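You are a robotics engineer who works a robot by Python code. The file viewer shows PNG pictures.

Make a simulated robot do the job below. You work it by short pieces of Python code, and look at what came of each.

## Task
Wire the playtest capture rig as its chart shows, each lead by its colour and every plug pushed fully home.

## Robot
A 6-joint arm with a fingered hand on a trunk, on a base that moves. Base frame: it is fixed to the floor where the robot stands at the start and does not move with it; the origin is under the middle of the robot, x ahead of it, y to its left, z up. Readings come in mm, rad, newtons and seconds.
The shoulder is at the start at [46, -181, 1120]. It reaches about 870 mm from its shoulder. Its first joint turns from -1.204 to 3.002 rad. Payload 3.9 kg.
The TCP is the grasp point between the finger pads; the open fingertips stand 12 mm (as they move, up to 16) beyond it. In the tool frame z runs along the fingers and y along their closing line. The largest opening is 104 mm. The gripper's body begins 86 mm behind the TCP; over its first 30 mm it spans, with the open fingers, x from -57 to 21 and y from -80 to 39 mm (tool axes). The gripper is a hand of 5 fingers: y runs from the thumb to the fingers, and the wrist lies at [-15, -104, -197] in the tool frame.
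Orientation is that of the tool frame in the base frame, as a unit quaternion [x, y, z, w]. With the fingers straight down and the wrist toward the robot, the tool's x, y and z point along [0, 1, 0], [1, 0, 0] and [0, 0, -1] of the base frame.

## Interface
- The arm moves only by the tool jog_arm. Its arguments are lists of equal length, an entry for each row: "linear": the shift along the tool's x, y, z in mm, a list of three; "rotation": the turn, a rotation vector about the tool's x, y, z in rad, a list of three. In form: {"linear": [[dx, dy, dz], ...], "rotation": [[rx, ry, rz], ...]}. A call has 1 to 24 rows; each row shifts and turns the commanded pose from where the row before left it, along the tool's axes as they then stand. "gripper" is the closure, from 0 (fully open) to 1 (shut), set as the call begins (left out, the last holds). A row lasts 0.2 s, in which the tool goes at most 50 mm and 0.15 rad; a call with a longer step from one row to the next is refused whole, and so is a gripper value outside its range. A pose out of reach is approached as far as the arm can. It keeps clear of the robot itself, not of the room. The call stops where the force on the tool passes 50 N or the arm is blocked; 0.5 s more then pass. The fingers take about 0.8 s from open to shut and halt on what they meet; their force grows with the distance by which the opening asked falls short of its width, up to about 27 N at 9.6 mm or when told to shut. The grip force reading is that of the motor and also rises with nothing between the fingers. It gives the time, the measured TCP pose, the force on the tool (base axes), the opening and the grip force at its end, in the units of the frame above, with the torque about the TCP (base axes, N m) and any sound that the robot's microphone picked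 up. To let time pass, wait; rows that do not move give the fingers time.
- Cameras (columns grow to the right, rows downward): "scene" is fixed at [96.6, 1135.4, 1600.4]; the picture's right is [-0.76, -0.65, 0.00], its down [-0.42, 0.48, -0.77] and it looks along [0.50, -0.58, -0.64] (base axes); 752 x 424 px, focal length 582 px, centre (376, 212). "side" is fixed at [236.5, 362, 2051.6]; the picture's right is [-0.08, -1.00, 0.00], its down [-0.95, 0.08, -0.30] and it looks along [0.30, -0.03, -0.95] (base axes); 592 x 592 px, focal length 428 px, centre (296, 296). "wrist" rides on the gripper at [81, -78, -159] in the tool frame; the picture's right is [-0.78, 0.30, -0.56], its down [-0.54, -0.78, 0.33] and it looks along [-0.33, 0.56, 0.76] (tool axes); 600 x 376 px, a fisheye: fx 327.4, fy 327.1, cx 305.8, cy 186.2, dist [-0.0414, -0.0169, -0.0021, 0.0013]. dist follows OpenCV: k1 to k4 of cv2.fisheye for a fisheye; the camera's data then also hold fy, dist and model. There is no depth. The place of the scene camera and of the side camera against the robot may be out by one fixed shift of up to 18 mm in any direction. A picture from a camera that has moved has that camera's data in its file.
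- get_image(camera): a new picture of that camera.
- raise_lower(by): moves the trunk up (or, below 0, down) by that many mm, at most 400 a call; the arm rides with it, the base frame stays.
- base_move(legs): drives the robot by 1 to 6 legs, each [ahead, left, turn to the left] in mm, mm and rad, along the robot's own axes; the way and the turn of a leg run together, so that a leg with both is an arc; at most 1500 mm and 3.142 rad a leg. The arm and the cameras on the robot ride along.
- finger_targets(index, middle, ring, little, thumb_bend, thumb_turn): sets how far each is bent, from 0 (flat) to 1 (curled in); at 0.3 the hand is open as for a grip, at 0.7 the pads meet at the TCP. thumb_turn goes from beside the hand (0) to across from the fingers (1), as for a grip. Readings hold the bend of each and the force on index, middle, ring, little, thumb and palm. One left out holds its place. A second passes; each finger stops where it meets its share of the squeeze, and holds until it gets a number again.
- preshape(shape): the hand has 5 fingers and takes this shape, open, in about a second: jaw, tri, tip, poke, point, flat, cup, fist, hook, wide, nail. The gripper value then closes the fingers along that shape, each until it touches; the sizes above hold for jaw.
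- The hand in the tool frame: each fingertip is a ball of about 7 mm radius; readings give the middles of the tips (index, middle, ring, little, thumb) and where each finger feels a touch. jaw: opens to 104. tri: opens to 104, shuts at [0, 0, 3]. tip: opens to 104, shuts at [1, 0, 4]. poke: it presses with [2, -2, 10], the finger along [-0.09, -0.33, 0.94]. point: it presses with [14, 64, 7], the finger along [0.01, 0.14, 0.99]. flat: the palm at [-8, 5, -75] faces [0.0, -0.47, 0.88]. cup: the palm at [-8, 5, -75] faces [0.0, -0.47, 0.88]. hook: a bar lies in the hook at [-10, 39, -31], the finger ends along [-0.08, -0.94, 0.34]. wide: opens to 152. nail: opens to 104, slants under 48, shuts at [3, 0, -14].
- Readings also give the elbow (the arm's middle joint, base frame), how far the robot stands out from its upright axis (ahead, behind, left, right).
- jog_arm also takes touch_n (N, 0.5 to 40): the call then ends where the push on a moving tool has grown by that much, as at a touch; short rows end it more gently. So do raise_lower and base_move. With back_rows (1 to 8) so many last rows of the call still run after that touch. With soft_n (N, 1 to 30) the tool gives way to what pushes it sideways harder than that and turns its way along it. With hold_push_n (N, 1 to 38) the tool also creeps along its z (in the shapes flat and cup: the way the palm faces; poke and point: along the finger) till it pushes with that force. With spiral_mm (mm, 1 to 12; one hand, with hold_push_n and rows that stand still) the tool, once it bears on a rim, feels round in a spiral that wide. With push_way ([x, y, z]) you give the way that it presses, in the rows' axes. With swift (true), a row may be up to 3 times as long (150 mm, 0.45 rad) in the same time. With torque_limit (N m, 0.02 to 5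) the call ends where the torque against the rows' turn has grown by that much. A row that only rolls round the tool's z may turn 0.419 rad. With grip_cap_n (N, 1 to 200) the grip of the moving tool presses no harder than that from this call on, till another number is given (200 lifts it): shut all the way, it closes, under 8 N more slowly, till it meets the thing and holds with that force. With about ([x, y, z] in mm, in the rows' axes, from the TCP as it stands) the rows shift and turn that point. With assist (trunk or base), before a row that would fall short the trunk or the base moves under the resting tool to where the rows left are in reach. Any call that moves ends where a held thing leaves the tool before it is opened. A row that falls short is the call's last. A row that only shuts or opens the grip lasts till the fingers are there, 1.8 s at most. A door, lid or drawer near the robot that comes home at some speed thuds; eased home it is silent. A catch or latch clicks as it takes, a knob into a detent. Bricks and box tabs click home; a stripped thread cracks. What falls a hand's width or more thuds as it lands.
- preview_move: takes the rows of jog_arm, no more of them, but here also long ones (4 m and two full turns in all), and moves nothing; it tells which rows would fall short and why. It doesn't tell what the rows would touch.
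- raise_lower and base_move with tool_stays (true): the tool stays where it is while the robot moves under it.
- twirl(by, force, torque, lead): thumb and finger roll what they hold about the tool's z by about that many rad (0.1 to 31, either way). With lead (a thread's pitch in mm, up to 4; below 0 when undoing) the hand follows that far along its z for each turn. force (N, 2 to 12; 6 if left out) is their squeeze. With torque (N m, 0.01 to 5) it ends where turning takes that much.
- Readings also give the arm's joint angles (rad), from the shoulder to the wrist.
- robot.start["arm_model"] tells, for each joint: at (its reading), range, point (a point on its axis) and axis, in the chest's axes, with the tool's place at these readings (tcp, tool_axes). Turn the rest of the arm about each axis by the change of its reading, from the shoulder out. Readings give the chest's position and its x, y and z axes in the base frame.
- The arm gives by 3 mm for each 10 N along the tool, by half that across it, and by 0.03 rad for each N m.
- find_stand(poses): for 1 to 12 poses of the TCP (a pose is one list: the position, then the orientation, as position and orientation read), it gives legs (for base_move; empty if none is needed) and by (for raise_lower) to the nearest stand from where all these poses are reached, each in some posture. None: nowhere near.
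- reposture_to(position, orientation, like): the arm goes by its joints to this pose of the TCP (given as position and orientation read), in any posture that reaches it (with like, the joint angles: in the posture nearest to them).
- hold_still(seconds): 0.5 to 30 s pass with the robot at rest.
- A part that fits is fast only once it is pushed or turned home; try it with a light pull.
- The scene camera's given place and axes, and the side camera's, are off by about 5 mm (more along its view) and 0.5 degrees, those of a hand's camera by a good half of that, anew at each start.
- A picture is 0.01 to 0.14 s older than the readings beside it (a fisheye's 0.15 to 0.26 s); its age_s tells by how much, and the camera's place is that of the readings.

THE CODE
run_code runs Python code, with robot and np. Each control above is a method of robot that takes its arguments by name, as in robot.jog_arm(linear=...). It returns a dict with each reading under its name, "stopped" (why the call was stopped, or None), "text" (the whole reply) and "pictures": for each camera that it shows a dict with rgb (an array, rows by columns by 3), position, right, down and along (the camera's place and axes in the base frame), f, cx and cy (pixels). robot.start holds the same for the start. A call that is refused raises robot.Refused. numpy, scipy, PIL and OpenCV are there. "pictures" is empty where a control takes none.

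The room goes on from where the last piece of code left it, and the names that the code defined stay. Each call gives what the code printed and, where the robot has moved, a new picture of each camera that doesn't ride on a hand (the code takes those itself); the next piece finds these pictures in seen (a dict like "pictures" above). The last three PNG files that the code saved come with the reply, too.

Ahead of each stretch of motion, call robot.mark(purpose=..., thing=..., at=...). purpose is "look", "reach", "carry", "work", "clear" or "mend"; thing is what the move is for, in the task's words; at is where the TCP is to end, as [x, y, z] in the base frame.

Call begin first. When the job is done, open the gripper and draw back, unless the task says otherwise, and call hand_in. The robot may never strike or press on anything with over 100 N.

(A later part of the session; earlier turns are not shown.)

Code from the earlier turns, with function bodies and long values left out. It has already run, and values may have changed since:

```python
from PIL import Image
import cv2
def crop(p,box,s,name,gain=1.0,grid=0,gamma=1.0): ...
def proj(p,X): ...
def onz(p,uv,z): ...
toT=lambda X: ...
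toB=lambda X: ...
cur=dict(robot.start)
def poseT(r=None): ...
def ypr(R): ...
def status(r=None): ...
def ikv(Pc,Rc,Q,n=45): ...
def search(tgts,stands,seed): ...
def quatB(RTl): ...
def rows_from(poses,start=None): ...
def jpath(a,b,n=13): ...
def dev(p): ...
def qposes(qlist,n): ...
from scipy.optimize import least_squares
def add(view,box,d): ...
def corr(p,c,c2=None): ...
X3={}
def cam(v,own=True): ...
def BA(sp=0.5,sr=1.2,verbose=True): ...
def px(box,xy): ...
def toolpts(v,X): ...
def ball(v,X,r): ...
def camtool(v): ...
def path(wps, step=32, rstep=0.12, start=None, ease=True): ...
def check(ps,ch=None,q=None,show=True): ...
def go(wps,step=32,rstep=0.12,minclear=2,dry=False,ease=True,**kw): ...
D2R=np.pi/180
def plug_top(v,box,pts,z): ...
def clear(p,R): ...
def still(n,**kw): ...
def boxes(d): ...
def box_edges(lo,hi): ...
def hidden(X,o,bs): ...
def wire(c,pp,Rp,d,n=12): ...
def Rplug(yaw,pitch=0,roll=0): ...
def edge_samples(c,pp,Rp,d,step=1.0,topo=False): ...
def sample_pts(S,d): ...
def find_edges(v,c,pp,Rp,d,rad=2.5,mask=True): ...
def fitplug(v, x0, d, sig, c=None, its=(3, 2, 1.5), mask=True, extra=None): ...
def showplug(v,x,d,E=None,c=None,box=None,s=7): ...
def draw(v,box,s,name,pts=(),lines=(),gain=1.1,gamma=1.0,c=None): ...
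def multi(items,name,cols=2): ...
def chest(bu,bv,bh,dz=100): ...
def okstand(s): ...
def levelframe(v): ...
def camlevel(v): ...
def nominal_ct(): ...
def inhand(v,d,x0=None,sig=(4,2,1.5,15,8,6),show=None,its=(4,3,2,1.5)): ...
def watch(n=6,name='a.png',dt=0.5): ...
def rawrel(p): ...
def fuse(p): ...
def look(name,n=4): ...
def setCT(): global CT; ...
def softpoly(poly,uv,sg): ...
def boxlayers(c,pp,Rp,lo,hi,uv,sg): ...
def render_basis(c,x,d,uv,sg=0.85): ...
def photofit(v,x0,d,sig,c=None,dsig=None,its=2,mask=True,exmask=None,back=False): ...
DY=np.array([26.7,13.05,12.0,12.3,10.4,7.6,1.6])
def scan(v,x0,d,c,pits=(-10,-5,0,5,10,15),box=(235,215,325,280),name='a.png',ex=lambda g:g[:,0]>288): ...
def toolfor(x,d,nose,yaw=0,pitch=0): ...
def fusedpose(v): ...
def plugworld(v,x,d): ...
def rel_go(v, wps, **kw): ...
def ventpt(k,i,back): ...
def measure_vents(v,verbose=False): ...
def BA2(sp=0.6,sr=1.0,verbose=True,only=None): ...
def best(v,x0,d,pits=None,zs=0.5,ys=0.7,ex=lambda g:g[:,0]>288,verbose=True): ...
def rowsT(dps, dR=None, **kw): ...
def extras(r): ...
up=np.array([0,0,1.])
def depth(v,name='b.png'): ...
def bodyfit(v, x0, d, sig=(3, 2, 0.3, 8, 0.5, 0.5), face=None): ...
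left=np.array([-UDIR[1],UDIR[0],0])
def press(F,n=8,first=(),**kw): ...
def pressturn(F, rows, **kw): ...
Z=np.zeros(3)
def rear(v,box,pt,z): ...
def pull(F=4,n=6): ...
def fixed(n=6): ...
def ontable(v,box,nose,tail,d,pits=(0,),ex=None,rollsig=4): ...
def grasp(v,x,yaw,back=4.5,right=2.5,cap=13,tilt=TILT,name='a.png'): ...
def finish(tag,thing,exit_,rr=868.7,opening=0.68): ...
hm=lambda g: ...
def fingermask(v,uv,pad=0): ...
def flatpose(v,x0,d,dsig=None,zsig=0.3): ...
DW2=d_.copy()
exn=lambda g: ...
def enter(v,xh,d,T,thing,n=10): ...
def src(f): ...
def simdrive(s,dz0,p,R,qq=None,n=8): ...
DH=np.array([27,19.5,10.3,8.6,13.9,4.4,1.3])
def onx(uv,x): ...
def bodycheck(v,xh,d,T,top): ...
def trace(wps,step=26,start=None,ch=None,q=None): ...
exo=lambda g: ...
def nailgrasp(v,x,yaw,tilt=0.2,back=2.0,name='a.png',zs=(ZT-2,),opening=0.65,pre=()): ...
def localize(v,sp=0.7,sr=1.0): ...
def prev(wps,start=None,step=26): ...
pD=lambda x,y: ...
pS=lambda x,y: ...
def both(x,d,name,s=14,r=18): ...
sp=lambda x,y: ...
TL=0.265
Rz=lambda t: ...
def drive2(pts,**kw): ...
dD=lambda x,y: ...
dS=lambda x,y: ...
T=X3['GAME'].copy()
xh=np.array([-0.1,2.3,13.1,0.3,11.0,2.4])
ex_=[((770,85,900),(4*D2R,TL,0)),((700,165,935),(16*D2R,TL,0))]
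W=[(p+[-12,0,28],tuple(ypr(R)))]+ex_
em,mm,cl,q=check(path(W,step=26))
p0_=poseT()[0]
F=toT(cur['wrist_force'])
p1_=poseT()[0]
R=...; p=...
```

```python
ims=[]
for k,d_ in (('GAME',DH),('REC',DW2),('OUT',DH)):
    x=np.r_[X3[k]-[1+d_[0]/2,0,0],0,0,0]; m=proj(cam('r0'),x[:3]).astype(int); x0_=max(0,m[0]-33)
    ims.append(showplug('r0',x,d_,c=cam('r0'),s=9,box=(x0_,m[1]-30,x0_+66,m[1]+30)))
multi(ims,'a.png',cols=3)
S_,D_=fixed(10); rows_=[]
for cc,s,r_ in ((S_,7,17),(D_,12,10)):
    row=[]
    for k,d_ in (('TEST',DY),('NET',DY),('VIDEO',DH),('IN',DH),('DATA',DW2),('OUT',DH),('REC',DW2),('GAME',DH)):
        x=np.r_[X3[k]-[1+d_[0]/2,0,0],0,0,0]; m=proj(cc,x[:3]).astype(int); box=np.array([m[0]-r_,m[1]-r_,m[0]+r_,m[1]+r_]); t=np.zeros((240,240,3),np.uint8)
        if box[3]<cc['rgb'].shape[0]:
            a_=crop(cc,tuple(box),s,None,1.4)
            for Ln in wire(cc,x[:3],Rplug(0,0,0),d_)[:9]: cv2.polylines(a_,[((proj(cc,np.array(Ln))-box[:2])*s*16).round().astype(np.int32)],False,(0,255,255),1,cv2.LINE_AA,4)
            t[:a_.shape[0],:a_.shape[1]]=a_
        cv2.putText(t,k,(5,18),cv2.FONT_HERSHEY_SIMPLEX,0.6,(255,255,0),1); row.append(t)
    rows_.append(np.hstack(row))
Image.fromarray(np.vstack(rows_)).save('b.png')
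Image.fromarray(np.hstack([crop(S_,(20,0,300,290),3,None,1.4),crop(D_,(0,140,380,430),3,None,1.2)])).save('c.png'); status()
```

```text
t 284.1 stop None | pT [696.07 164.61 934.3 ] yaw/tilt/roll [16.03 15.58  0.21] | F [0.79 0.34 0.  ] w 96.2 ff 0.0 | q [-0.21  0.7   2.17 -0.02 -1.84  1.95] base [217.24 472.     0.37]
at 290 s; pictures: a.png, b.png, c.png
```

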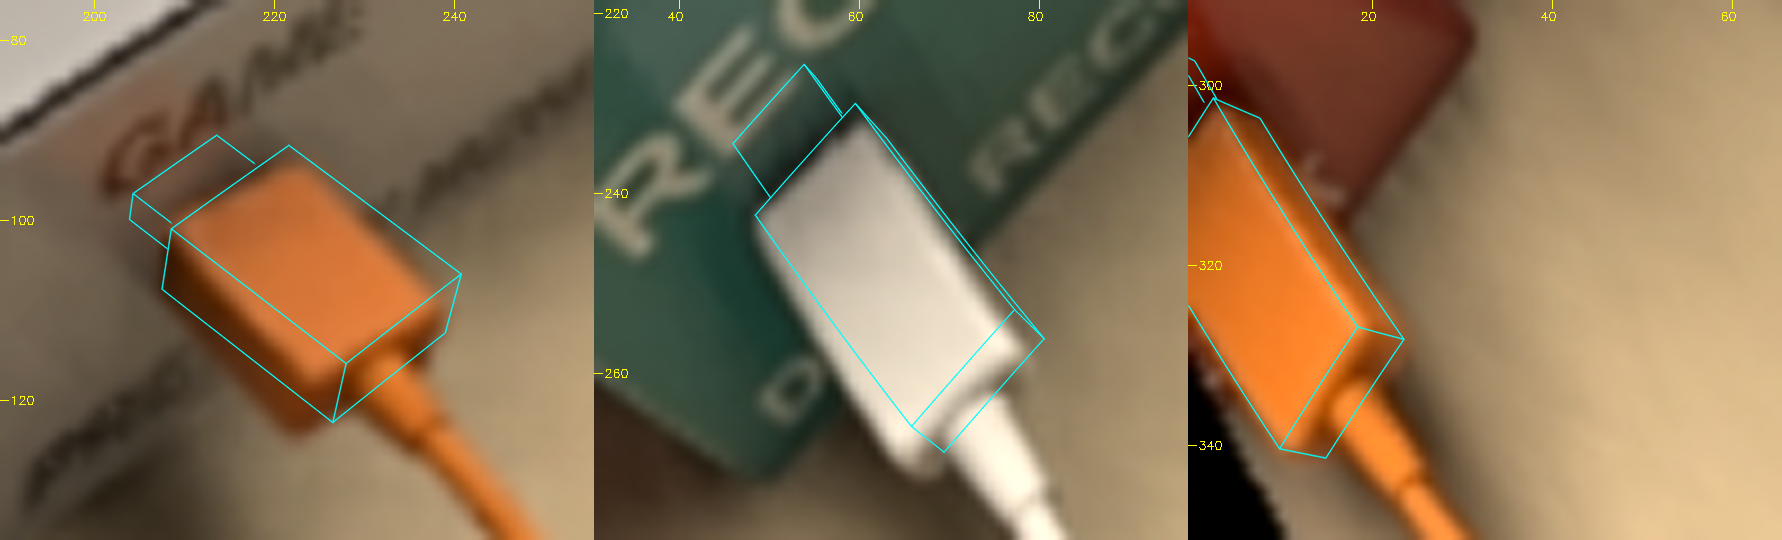

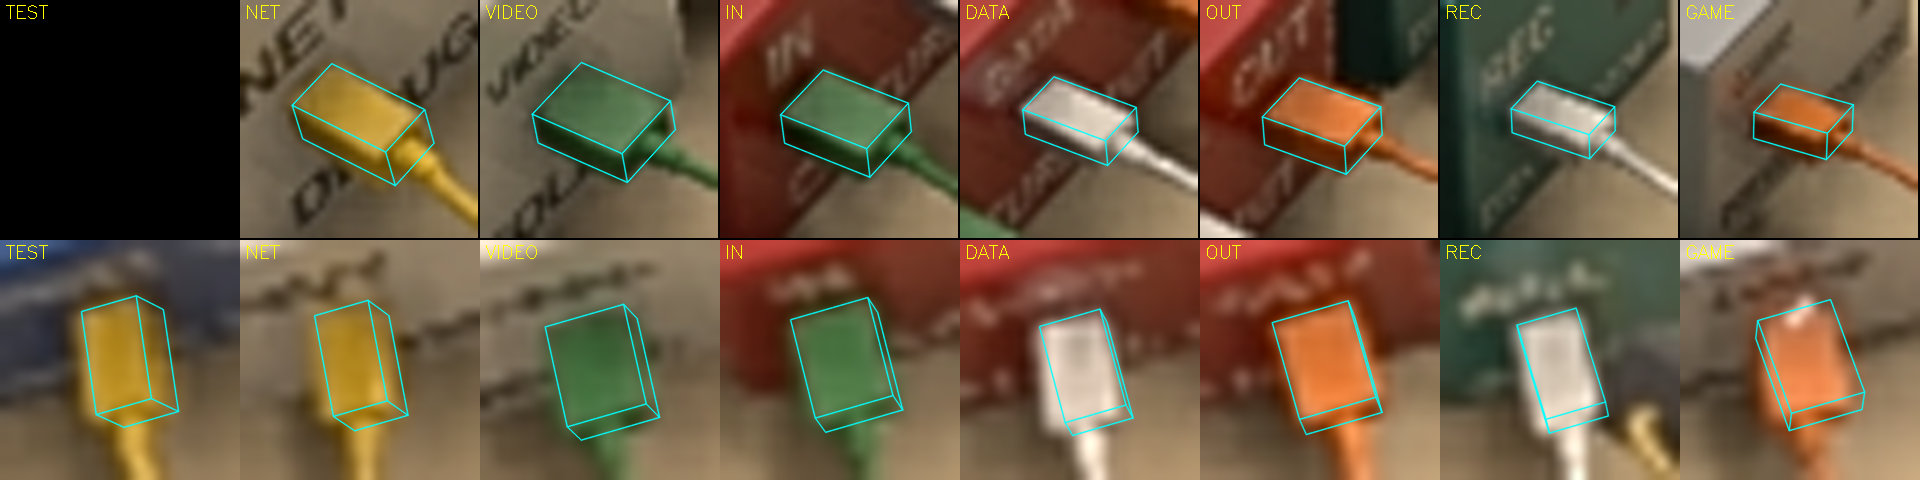

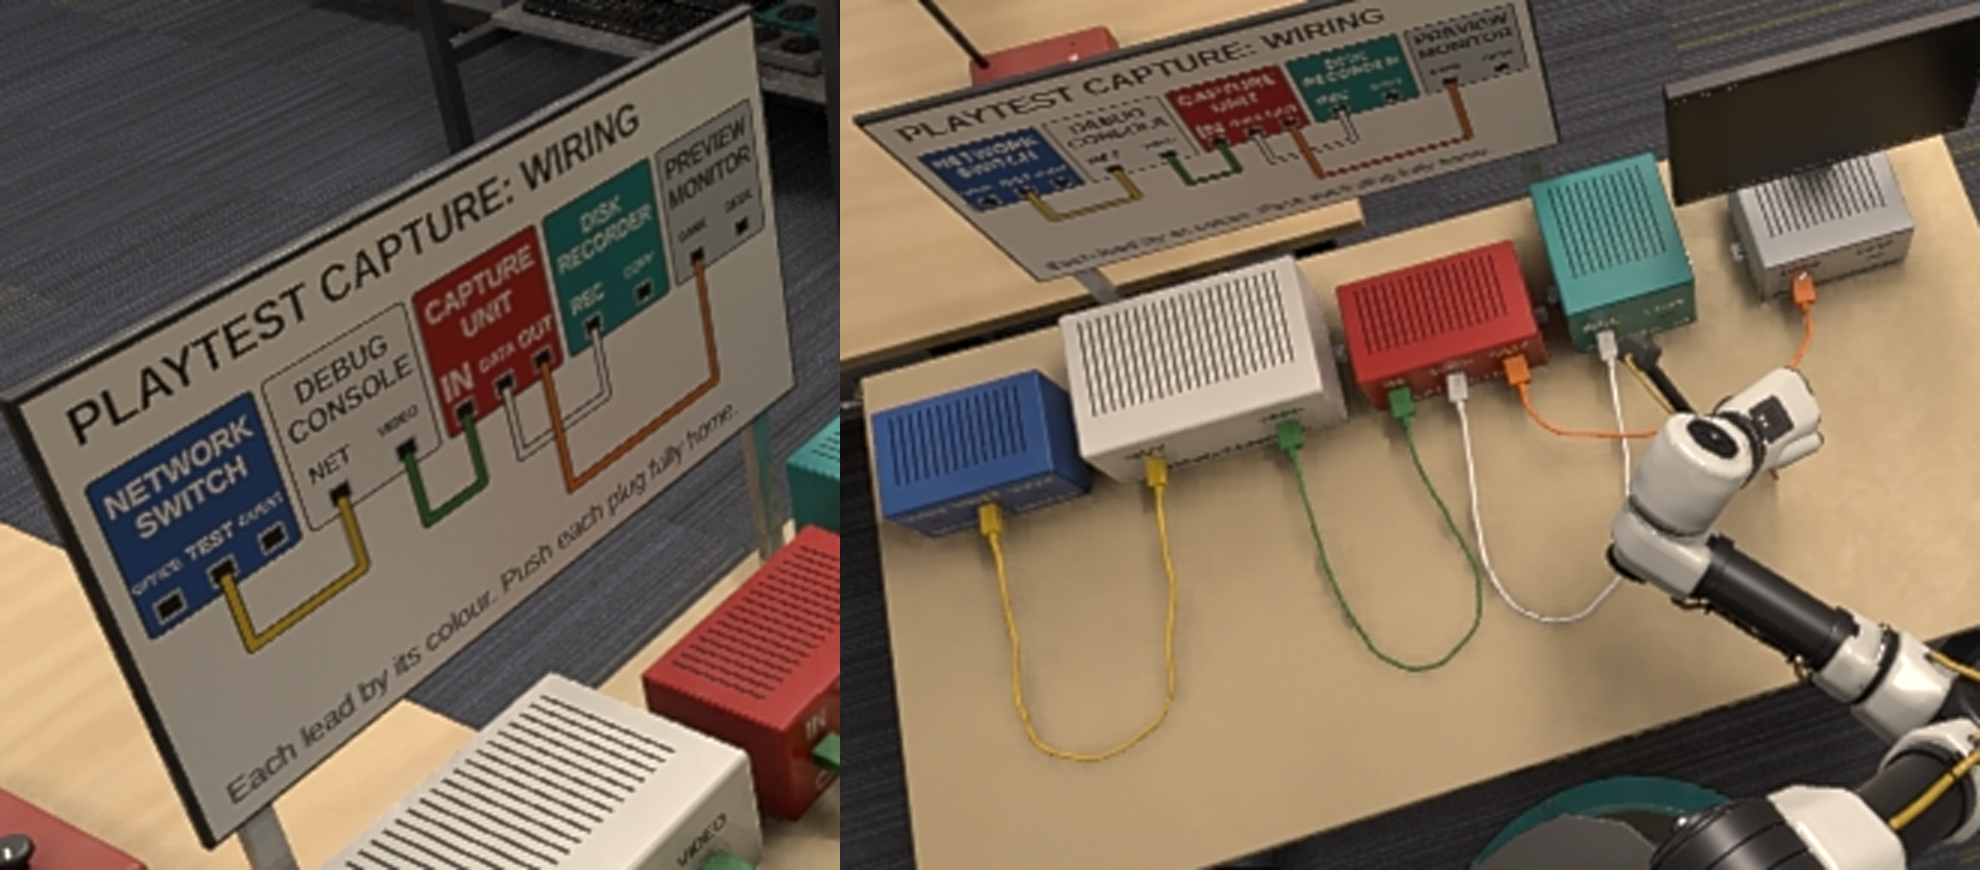

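```python
def seat(v,k,d_,yaw0=0,pit0=0):
    c=cam(v); T_=X3[k]; x=np.r_[T_-[1+d_[0]/2,0,0],yaw0,pit0,0]; Rp=Rplug(*x[3:]*D2R); x[:3]=T_-Rp[:,0]*(1+d_[0]/2); x0=x.copy()
    for rad in (3,2,1.5,1.2):
        S,tg_,n,w=find_edges(v,c,x[:3],Rplug(*x[3:]*D2R),d_,rad,False); X_,_=sample_pts(S,d_); ok=np.array([s[0]==0 for s in S]); X_,tg_,n,w=X_[ok],tg_[ok],n[ok],w[ok]
        def res(x):
            Rp=Rplug(*x[3:]*D2R); e=((proj(c,x[:3]+X_@Rp.T)-tg_)*n).sum(1)/0.5; mid=x[:3]+Rp[:,0]*(d_[0]/2+4)
            return np.r_[np.sign(e)*np.sqrt(2*(np.sqrt(1+e*e)-1))*w*0.6,(mid-T_)[1:]/0.4,x[3:]/[8,4,4]]
        x=least_squares(res,x).x
    f=x[:3]+Rplug(*x[3:]*D2R)[:,0]*d_[0]/2; print(v,k,'gap at the body front %.2f'%(T_[0]-f[0]),'offset',(f-T_)[1:],'angles',x[3:]); m=proj(c,x[:3]).astype(int); a0=max(0,m[0]-30); b0_=max(0,m[1]-28)
    return showplug(v,x,d_,c=c,s=9,box=(a0,b0_,a0+60,b0_+56))
ims=[seat('r0','GAME',DH,-6,2),seat('r0','REC',DW2,-4),seat('q0','VIDEO',DH),seat('q0','IN',DH),seat('p1','OUT',DH),seat('m1','DATA',DW2),seat('m1','REC',DW2),seat('q1','NET',DY)]
multi(ims,'a.png',cols=4)
multi([('r0',(195,80,255,135),16,{'gain':1.3})],'b.png',cols=1)
```

```text
r0 GAME gap at the body front 1.75 offset [ 0.59 -0.04] angles [-9.03  0.6  -1.18]
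r0 REC gap at the body front 1.45 offset [-0.01 -0.35] angles [-4.5   5.37  4.28]
q0 VIDEO gap at the body front 1.76 offset [0.04 0.11] angles [-3.85 -1.97  0.81]
q0 IN gap at the body front 1.14 offset [-0.05  0.07] angles [-1.87  1.74 -2.03]
p1 OUT gap at the body front 0.66 offset [-0.14 -0.16] angles [-0.12  5.24 -2.49]
m1 DATA gap at the body front 1.56 offset [0.13 0.02] angles [-5.43  3.09  6.78]
m1 REC gap at the body front 1.22 offset [ 0.31 -0.44] angles [-4.31  5.52 -2.93]
q1 NET gap at the body front -0.36 offset [-0.06 -0.54] angles [ 0.5   9.01 -3.66]
at 290 s; pictures: b.png
```

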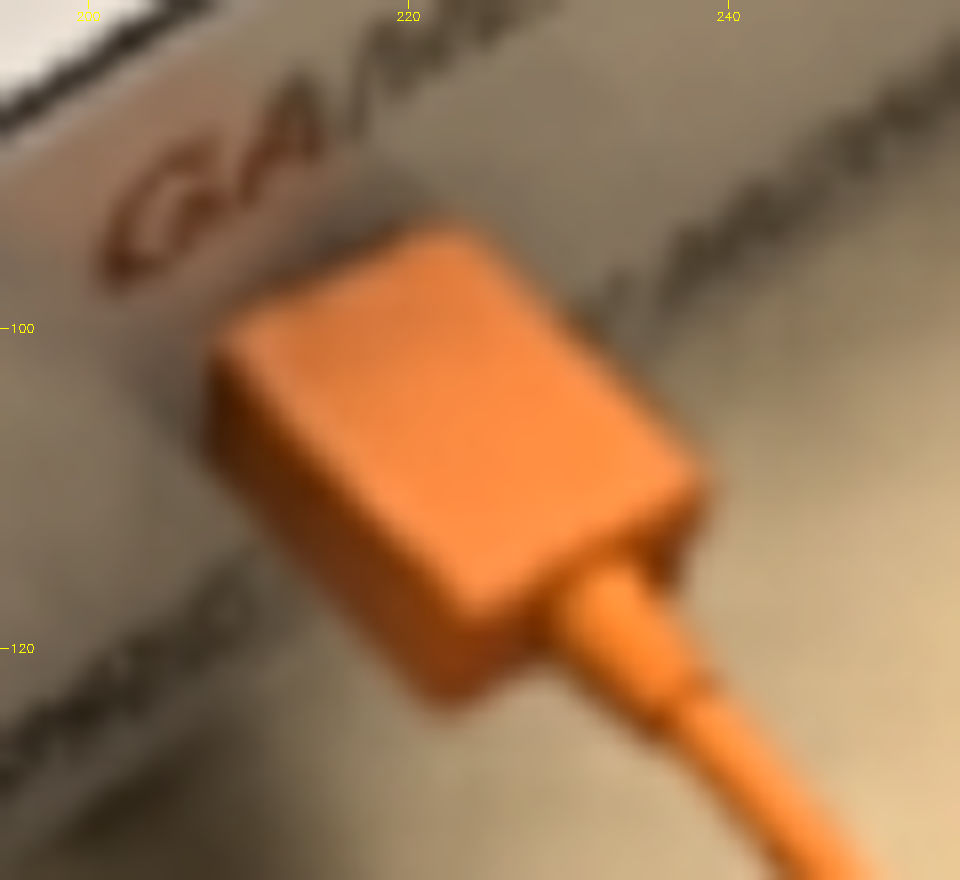

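```python
multi([(v,(290,215,350,285),8,{'gain':1.7}) for v in ('q9','m3','n3','p3')],'a.png',cols=4)
def corners(k,d_,gap,yaw=0,pit=0):
    Rp=Rplug(yaw*D2R,pit*D2R,0); mid=X3[k]+[3,0,0]; c_=mid-Rp[:,0]*(3+gap+d_[0]/2); return np.r_[c_,yaw,pit,0]
for v,k in (('q9','GAME'),('m3','OUT'),('n3','VIDEO'),('p3','IN')):
    print(v,proj(cam(v),X3[k]+[-28,9.75,-5.15]),proj(cam(v),X3[k]+[-28,9.75,5.15]))
```

```text
q9 [326.43 267.44] [334.18 262.03]
m3 [327.96 270.24] [336.47 265.61]
n3 [326.84 267.15] [335.34 262.2 ]
p3 [330.17 271.61] [339.3  267.06]
at 290 s; pictures: a.png
```

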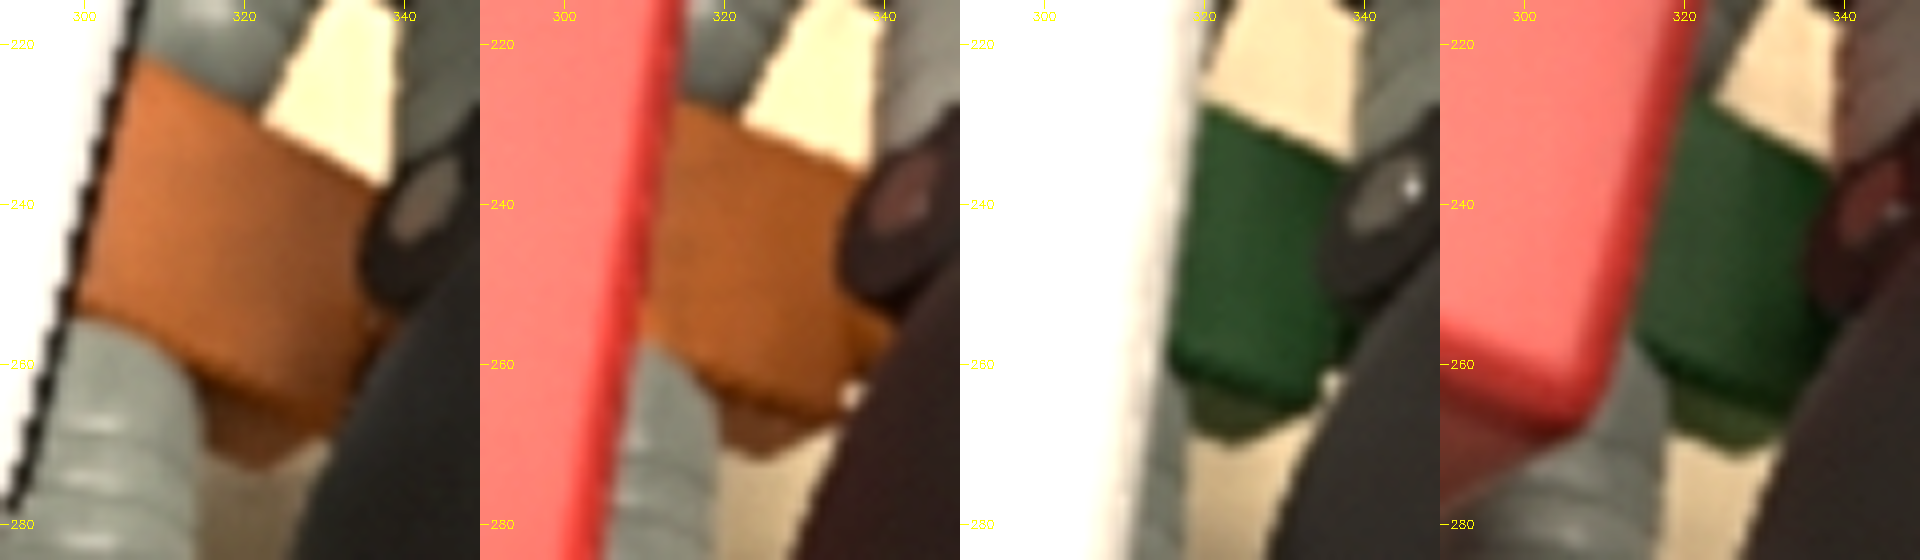

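```python
for v,k,xy in (('q9','GAME',(258,473)),('m3','OUT',(760-480,462)),('n3','VIDEO',(1230-960,447)),('p3','IN',(1737-1440,459))):
    print(v,k,onz(cam(v),px((290,215,8),xy),X3[k][2]-5.15)-X3[k])
c=cam('r0')
for nm,xy,dz_ in (('rear bottom left',(450,722),-5.15),('rear top left',(480,615),5.15),('rear top right',(712,478),5.15),('front top left',(210,340),5.15),('front top right',(450,218),5.15),('front bottom left',(200,450),-5.15)):
    print(nm,onz(c,px((195,80,16),xy),X3['GAME'][2]+dz_)-X3['GAME'])
# colour-mask centroid in the fixed cameras, against a rendered body, for the four plugs of this kind
def centroid_off(cc,k,x):
    m=proj(cc,x[:3]); r_=14; g=np.stack(np.meshgrid(np.arange(int(m[0])-r_,int(m[0])+r_),np.arange(int(m[1])-r_,int(m[1])+r_)),-1).reshape(-1,2)
    return g
S_,D_=fixed(16)
row=[]
for k in ('VIDEO','IN','OUT','GAME'):
    col=[]
    for cc,r_,s in ((S_,14,17),(D_,9,26)):
        x=corners(k,DH,1.0,*( (-7,2) if k=='GAME' else (-1,2))); m=proj(cc,x[:3]).astype(int); box=np.array([m[0]-r_,m[1]-r_,m[0]+r_,m[1]+r_]); a_=crop(cc,tuple(box),s,None,1.4)[:468,:468].copy()
        for Ln in wire(cc,x[:3],Rplug(*x[3:]*D2R),DH)[:9]: cv2.polylines(a_,[((proj(cc,np.array(Ln))-box[:2])*s*16).round().astype(np.int32)],False,(0,255,255),1,cv2.LINE_AA,4)
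        col.append(a_)
    row.append(np.vstack(col))
Image.fromarray(np.hstack(row)).save('a.png')
x=corners('GAME',DH,1.0,-7,2); multi([showplug('r0',x,DH,c=cam('r0'),s=14,box=(195,80,255,135))],'b.png',cols=1)
```

```text
q9 GAME [-25.93  14.32  -5.15]
m3 OUT [-25.99  11.52  -5.15]
n3 VIDEO [-26.03  12.28  -5.15]
p3 IN [-25.85  10.73  -5.15]
rear bottom left [-27.28  14.69  -5.15]
rear top left [-27.51  14.21   5.15]
rear top right [-29.93  -4.89   5.15]
front top left [-0.28 10.27  5.15]
front top right [-3.3  -8.98  5.15]
front bottom left [-0.71 10.14 -5.15]
at 294 s; pictures: a.png, b.png
```

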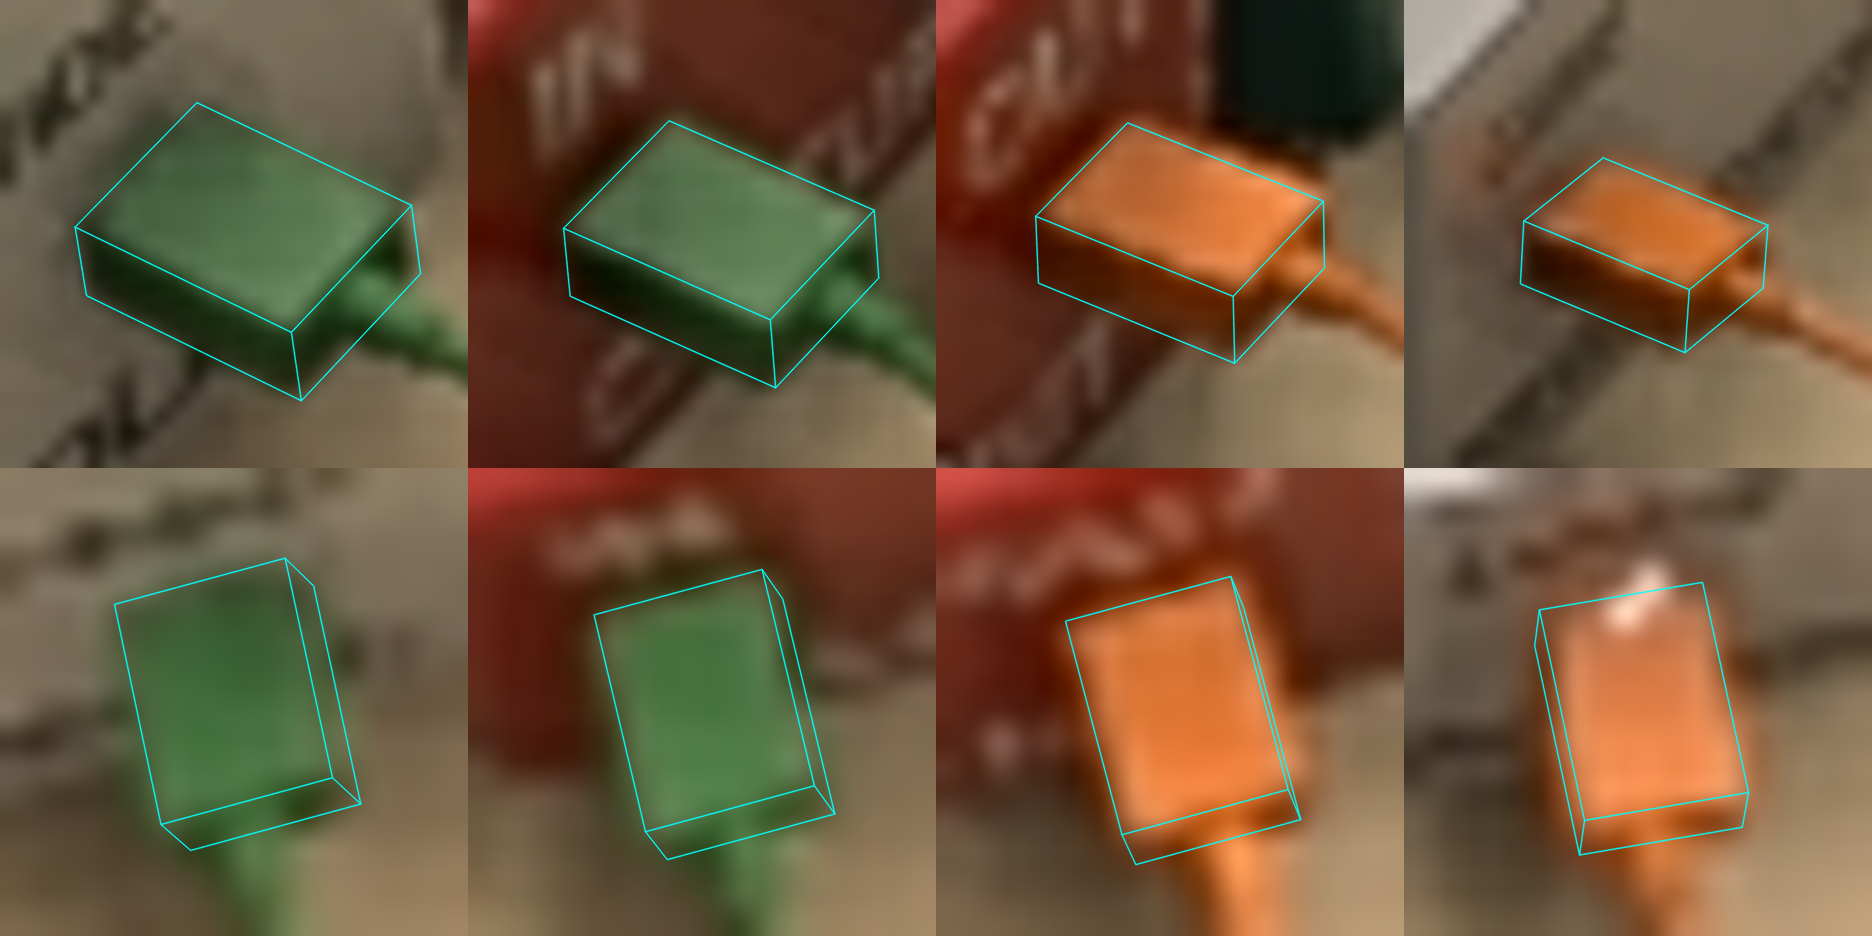

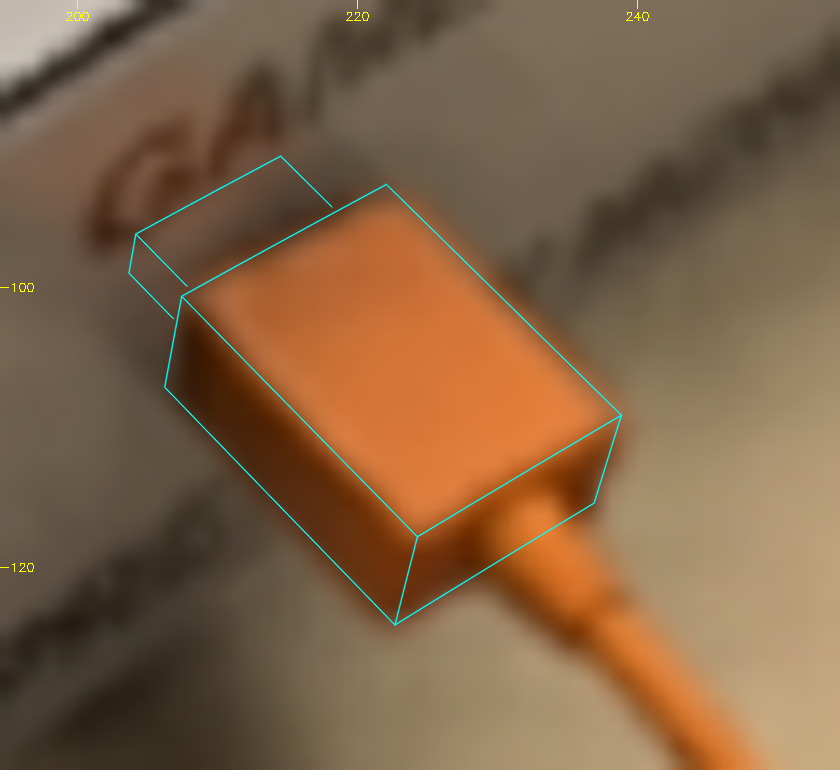

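```python
robot.mark(purpose='mend',thing='orange plug in GAME, to square it and press it fully home',at=toB([833,60.5,848.3]).tolist())
W=[((775,85,905),(3*D2R,TL,0)),((826,61,878),(0,TL,-1*D2R))]
em,mm,cl,q=check(path(W+[((833,60.5,848.3),(0,TL,-1*D2R))],step=26)); assert prev(W) and em<1
rel_go('r0',W,step=26,gripper=0.66)
look('r1',8); localize('r1')
it=seat('r1','GAME',DH,-7,2)
multi([('r1',(215,195,345,315),7,{'gain':1.2}),it],'a.png')
```

```text
check n 10 err 0.0 margin 0.19 (j6) q4 1.20 elbow z 1029 r 385 clear (6.7, (6, 30, -18), 4)
every row is in reach
check n 8 err 0.0 margin 0.19 (j6) q4 1.33 elbow z 1034 r 392 clear (13.5, (6, 30, -18), 4)
t 297.4 stop None | pT [829.21  61.26 878.1 ] yaw/tilt/roll [ 0.35 15.15 -1.  ] | F [0.41 0.01 0.4 ] w 35.2 ff 0.0 | q [ 0.26  0.62  1.34 -0.11 -1.55  1.88] base [217.24 472.     0.37]
r1 14 vents rms 0.12 [ 0.07 -0.13 -0.6  -0.25  0.48  0.84] tcp [829.44  62.04 877.63] cam [ 865.    142.28 1051.96]
r1 14 vents rms 0.13 [ 0.09 -0.11 -0.52 -0.09  0.33  0.53] tcp [829.43  61.99 877.57] cam [ 864.96  142.24 1051.89]
r1 GAME gap at the body front 0.86 offset [ 0.69 -0.11] angles [-6.56  3.21  0.89]
at 297 s; pictures: scene, side, a.png
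```

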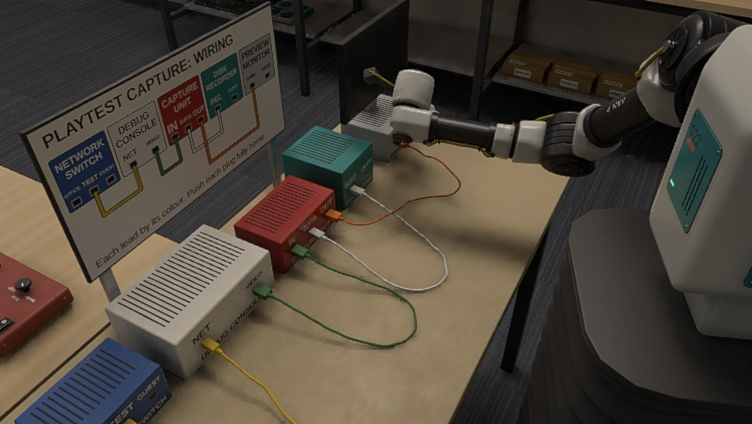

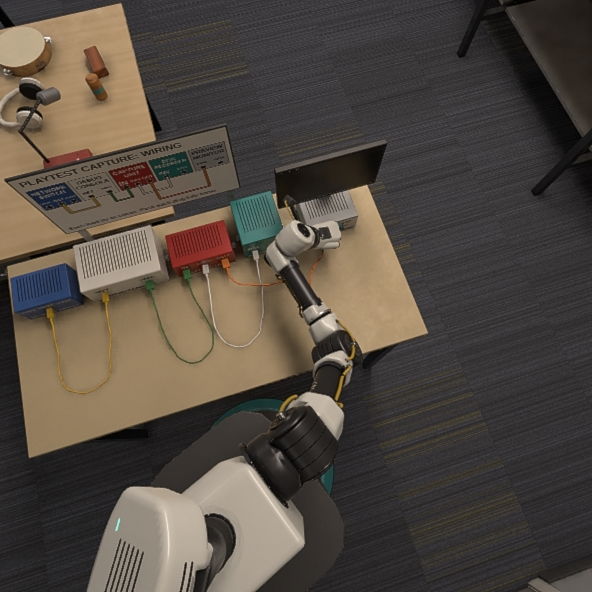

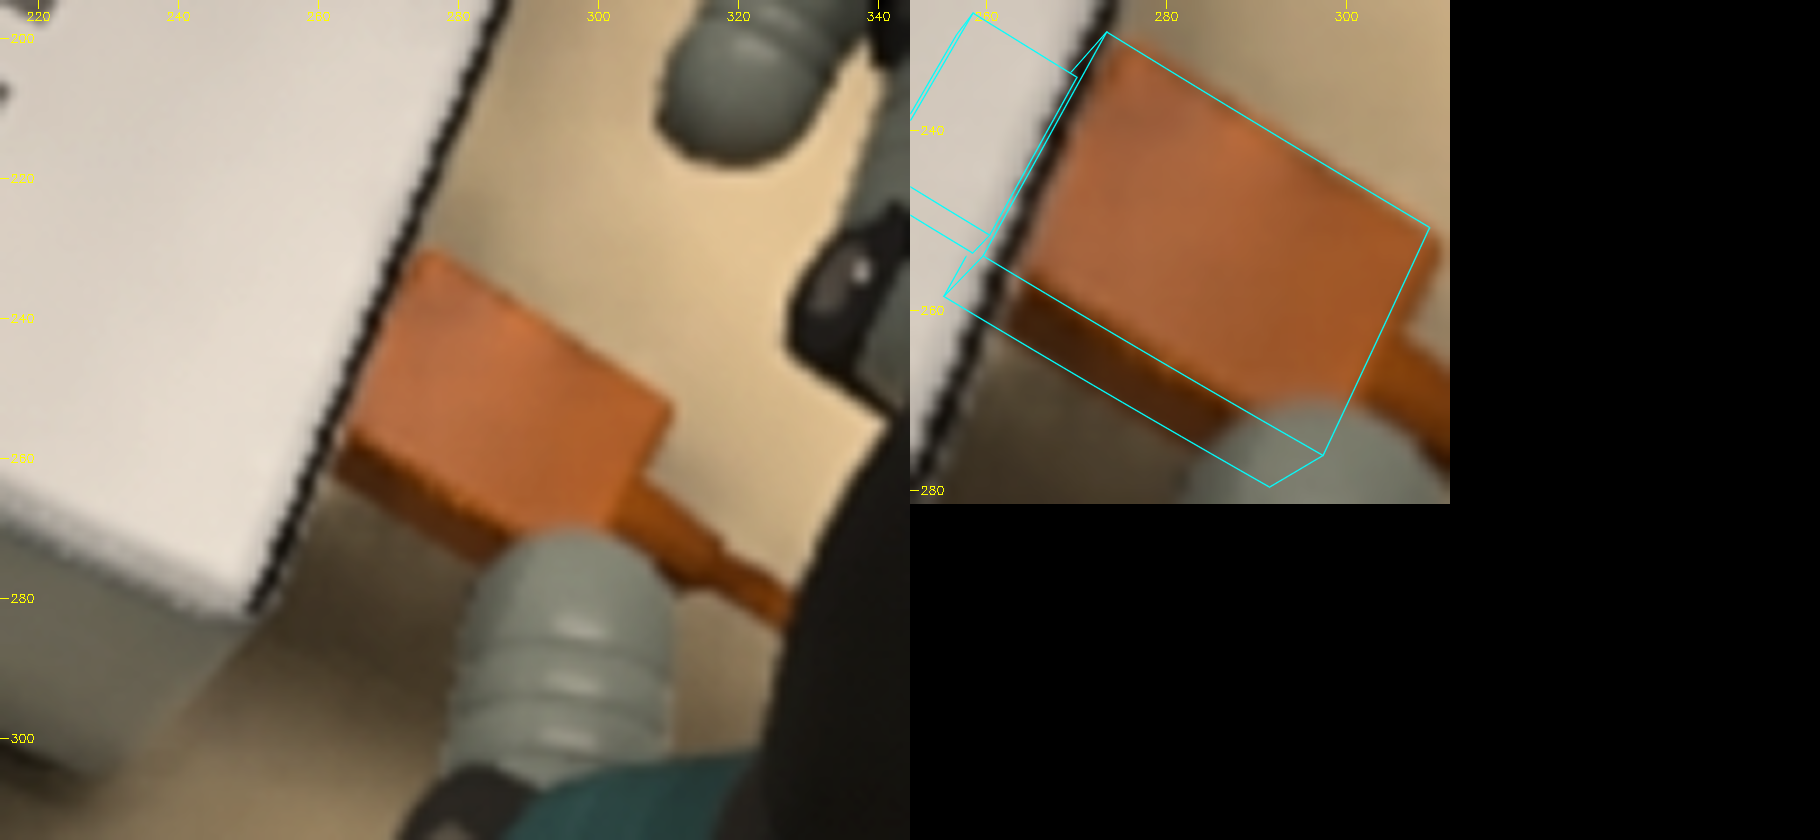

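```python
rel_go('r1',[((831.5,60.8,848.2),(0.5*D2R,TL,-1*D2R))],step=10)
still(1,gripper=1.0,grip_cap_n=8)
look('r2',6); localize('r2')
robot.mark(purpose='work',thing='press the orange plug fully home in GAME',at=toB([836,58.6,848.3]).tolist())
r=pressturn(14,[(-0.55*left,Z)]*4+[(Z,Z)]*6,gripper=1.0,grip_cap_n=20)
look('r3',6); localize('r3')
multi([(v,(280,205,350,285),9,{'gain':1.5,'pts':[X3['GAME']+[-26,9.75,-5.15],X3['GAME']+[-26,-9.75,5.15],X3['GAME']+[-12,-9.75,5.15]]}) for v in ('r2','r3')],'a.png')
```

```text
check n 4 err 0.0 margin 0.49 (j6) q4 1.22 elbow z 1029 r 385 clear (8.1, (6, 30, -18), 4)
t 298.5 stop None | pT [830.71  58.78 846.8 ] yaw/tilt/roll [ 0.19 15.23 -1.34] | F [-0.51  0.01 -0.2 ] w 35.2 ff 0.2 | q [ 0.27  0.58  1.24 -0.16 -1.46  1.9 ] base [217.24 472.     0.37]
t 300.4 stop None | pT [830.72  60.21 848.8 ] yaw/tilt/roll [ 0.2  15.36 -1.24] | F [-0.6  -0.38  0.7 ] w 15.9 ff 6.6 | q [ 0.27  0.58  1.24 -0.16 -1.46  1.9 ] base [217.24 472.     0.37]
[6.7, 0.0, 0.0, 0.1, 6.2, 0.0] [3.4, 11.4, -12.5] [1.9, -20.2, -15.5] ['touch: [[4.8, 7.6, -11.6], -, -, -, [0.8, -14.7, -15.2]]']
r2 14 vents rms 0.12 [ 0.41 -0.63  0.47 -0.34  0.6   0.9 ] tcp [830.38  59.07 848.64] cam [ 865.58  140.25 1022.6 ]
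r2 14 vents rms 0.12 [ 0.45 -0.6   0.43 -0.23  0.44  0.62] tcp [830.36  59.09 848.67] cam [ 865.54  140.29 1022.63]
t 302.6 stop None | pT [834.58  57.73 848.5 ] yaw/tilt/roll [ 0.17 15.11 -1.44] | F [-13.41   3.76   0.4 ] w 12.0 ff 20.3 | q [ 0.29  0.57  1.2  -0.17 -1.45  1.89] base [217.24 472.     0.37]
[2.8, 11.9, -12.3] [0.3, -18.3, -14.7] [21.4, 0.1, 0.1, 0.0, 25.2, 0.1] torque [-0.07 -0.19  0.13] ['mean force: [-12.96, 1.27, 0.79]', 'touch: [[0.8, 7.3, -8.6], -, -, -, [1.2, -13.1, -12.7]]']
r3 14 vents rms 0.09 [ 1.09  0.17  0.57  0.14 -0.02 -0.57] tcp [833.15  57.23 847.8 ] cam [ 869.11  138.84 1021.4 ]
r3 14 vents rms 0.10 [ 1.1   0.18  0.53 -0.01  0.17 -0.26] tcp [833.11  57.28 847.83] cam [ 869.11  138.87 1021.44]
at 303 s; pictures: scene, side, a.png
```

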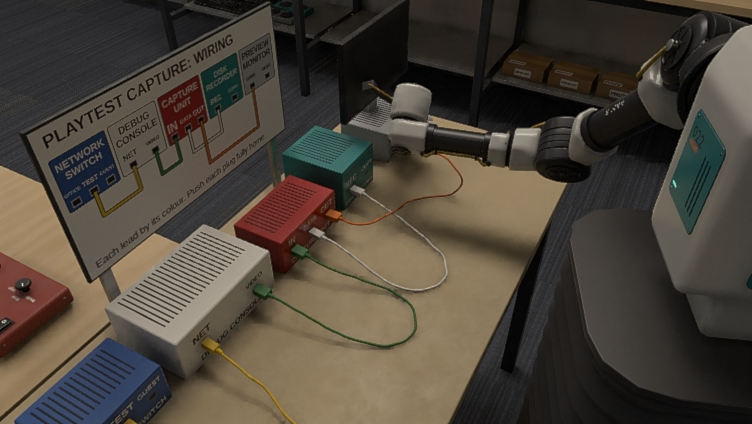

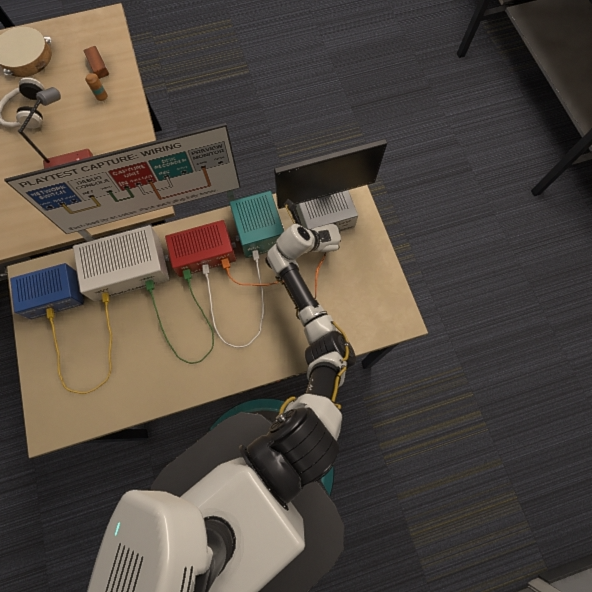

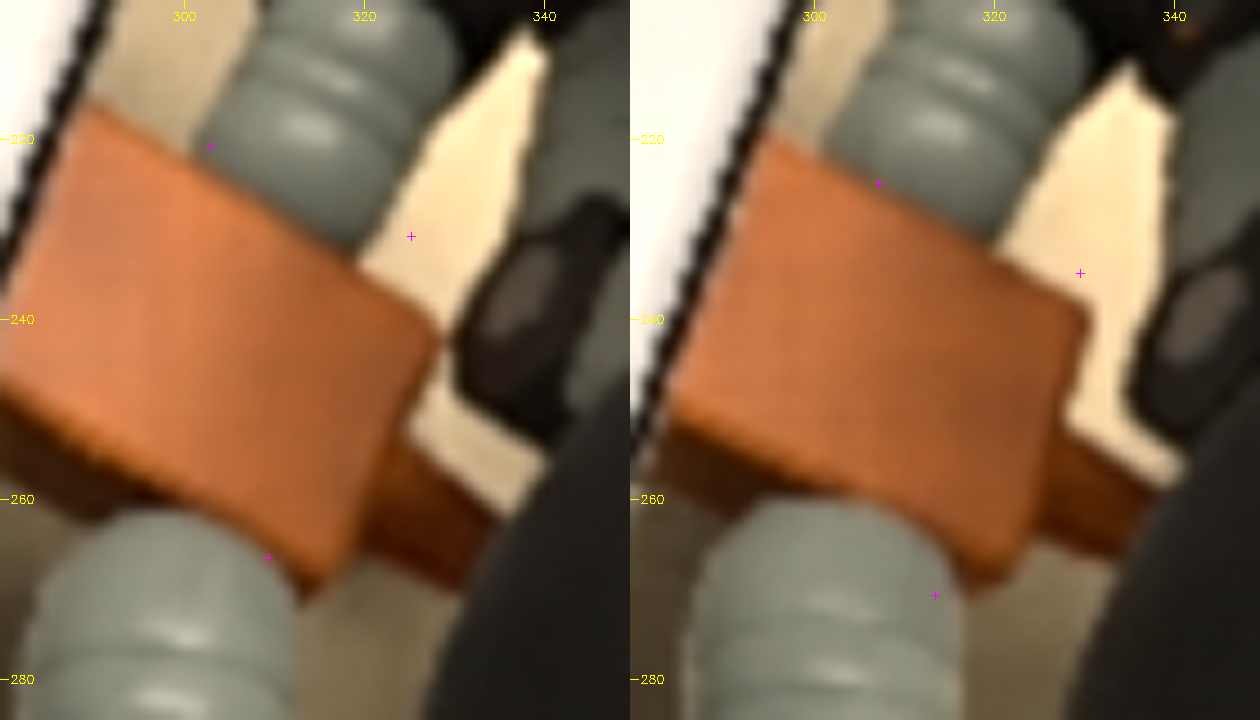

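```python
for v in ('r2','r3'):
    xb=bodyfit(v,corners('GAME',DH,0.8,-6 if v=='r2' else -2,1),DH,face=(848.6,901)); print('gap',X3['GAME'][0]-(xb[:3]+Rplug(*xb[3:]*D2R)[:,0]*13.5)[0])
robot.mark(purpose='work',thing='light pull on the orange plug in GAME',at=cur['position'])
p0_=poseT()[0]; pull(3.5,8); F=toT(cur['wrist_force']); p1_=poseT()[0]; print('pull force',F,'went back',p0_-p1_)
look('r4',6); localize('r4'); xb=bodyfit('r4',corners('GAME',DH,0.8,-2,1),DH,face=(848.6,901)); print('gap',X3['GAME'][0]-(xb[:3]+Rplug(*xb[3:]*D2R)[:,0]*13.5)[0])
if F[0]>2.0 and p0_[0]-p1_[0]<9.5:
    robot.mark(purpose='clear',thing='orange plug in GAME',at=toB(ex_[-1][0]).tolist())
    still(1,gripper=0.66); p,R=poseT()
    look('r5',6); localize('r5'); xb=bodyfit('r5',corners('GAME',DH,0.8,-3,1),DH,face=(848.6,901)); print('gap',X3['GAME'][0]-(xb[:3]+Rplug(*xb[3:]*D2R)[:,0]*13.5)[0])
    multi([(v,(265,200,350,290),7,{'gain':1.4,'pts':[X3['GAME']+[-27,9.75,-5.15],X3['GAME']+[-27,-9.75,5.15],X3['GAME']+[-12,-9.75,5.15]]}) for v in ('r3','r4','r5')],'b.png',cols=3)
    go([(p+[-8,0,28],tuple(ypr(R)))],step=16,minclear=0)
    go(ex_,step=26,gripper=0.0)
    look('r6',8); localize('r6'); it=seat('r6','GAME',DH,-3,2); multi([('r6',(0,0,600,376),2,{}),it],'a.png')
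```

```text
r2 body [833.31  63.56 861.62  -6.53   0.99  -0.11] front [846.72  62.03 861.85]
gap 1.8545532150835697
r3 body [834.47  61.52 861.61  -1.29   1.02   0.01] front [847.96  61.22 861.85]
gap 0.6118433708111297
t 304.4 stop None | pT [830.79  59.58 848.9 ] yaw/tilt/roll [ 0.4  15.21 -1.48] | F [4.19 2.77 0.5 ] w 11.5 ff 20.0 | q [ 0.26  0.58  1.25 -0.15 -1.46  1.9 ] base [217.16 472.12   0.37]
[2.8, 11.2, -13.4] [3.2, -18.4, -14.1] [19.7, 0.0, 0.1, 0.0, 23.5, 0.0] torque [-0.06  0.06  0.07] ['mean force: [1.17, 2.67, 0.88]', 'touch: [[1.1, 7.1, -10.4], -, -, -, [2.6, -13.0, -11.9]]']
pull force [4.19 2.77 0.5 ] went back [ 3.79 -1.86 -0.4 ]
r4 14 vents rms 0.09 [ 1.15 -0.68  1.08 -0.24  0.37  0.23] tcp [830.33  58.06 848.83] cam [ 865.14  139.99 1022.52]
r4 14 vents rms 0.08 [ 1.18 -0.64  1.04 -0.14  0.34  0.13] tcp [830.29  58.09 848.86] cam [ 865.09  140.03 1022.55]
r4 body [834.08  61.66 861.63  -2.67   1.01  -0.03] front [847.56  61.03 861.87]
gap 1.0139594830341139
t 306.6 stop None | pT [830.55  59.43 849.  ] yaw/tilt/roll [ 0.41 15.23 -1.37] | F [ 0.2   0.47 -0.1 ] w 36.8 ff 0.1 | q [ 0.26  0.58  1.25 -0.15 -1.46  1.9 ] base [217.24 472.     0.37]
[0.0, 0.1, 0.0, 0.1, 0.0, 0.1] [3.0, 25.1, -13.8] [1.9, -25.7, -14.7] []
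r5 14 vents rms 0.12 [ 1.17 -0.64  0.98 -0.27  0.64  0.59] tcp [830.04  57.95 849.01] cam [ 864.94  139.67 1022.77]
r5 14 vents rms 0.14 [ 1.22 -0.61  0.92 -0.29  0.61  0.55] tcp [829.98  58.01 849.06] cam [ 864.88  139.72 1022.83]
r5 body [834.33  61.59 861.69  -1.97   1.     0.02] front [847.82  61.13 861.92]
gap 0.7532650082922601
check n 2 err 0.0 margin 0.47 (j6) q4 1.29 elbow z 1030 r 387 clear (13.0, (6, 30, -18), 4)
t 307.5 stop None | pT [819.23  58.23 876.1 ] yaw/tilt/roll [ 0.4  15.21 -1.48] | F [-0.43 -0.11  0.1 ] w 36.2 ff 0.0 | q [ 0.21  0.63  1.38 -0.1  -1.56  1.9 ] base [217.24 472.     0.37]
check n 8 err 0.0 margin 0.17 (j6) q4 1.44 elbow z 1031 r 386 clear (30.5, (6, 30, -18), 4)
t 310.3 stop None | pT [701.02 164.75 934.3 ] yaw/tilt/roll [15.64 15.16  0.01] | F [ 0.1  -0.02  0.2 ] w 99.2 ff 0.1 | q [-0.18  0.67  2.15 -0.04 -1.85  1.92] base [217.24 472.     0.37]
r6 14 vents rms 0.10 [ 2.49 -0.28  0.22  1.22  0.6   0.44] tcp [699.62 163.4  935.  ] cam [ 713.49  247.43 1110.61]
r6 22 vents rms 0.14 [ 2.96 -0.23 -0.56  1.44  1.83 -0.06] tcp [699.03 163.46 935.87] cam [ 713.07  247.65 1111.39]
r6 GAME gap at the body front 0.97 offset [0.18 0.01] angles [-3.53 -0.21 -1.14]
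at 310 s; pictures: scene, side, b.png
```

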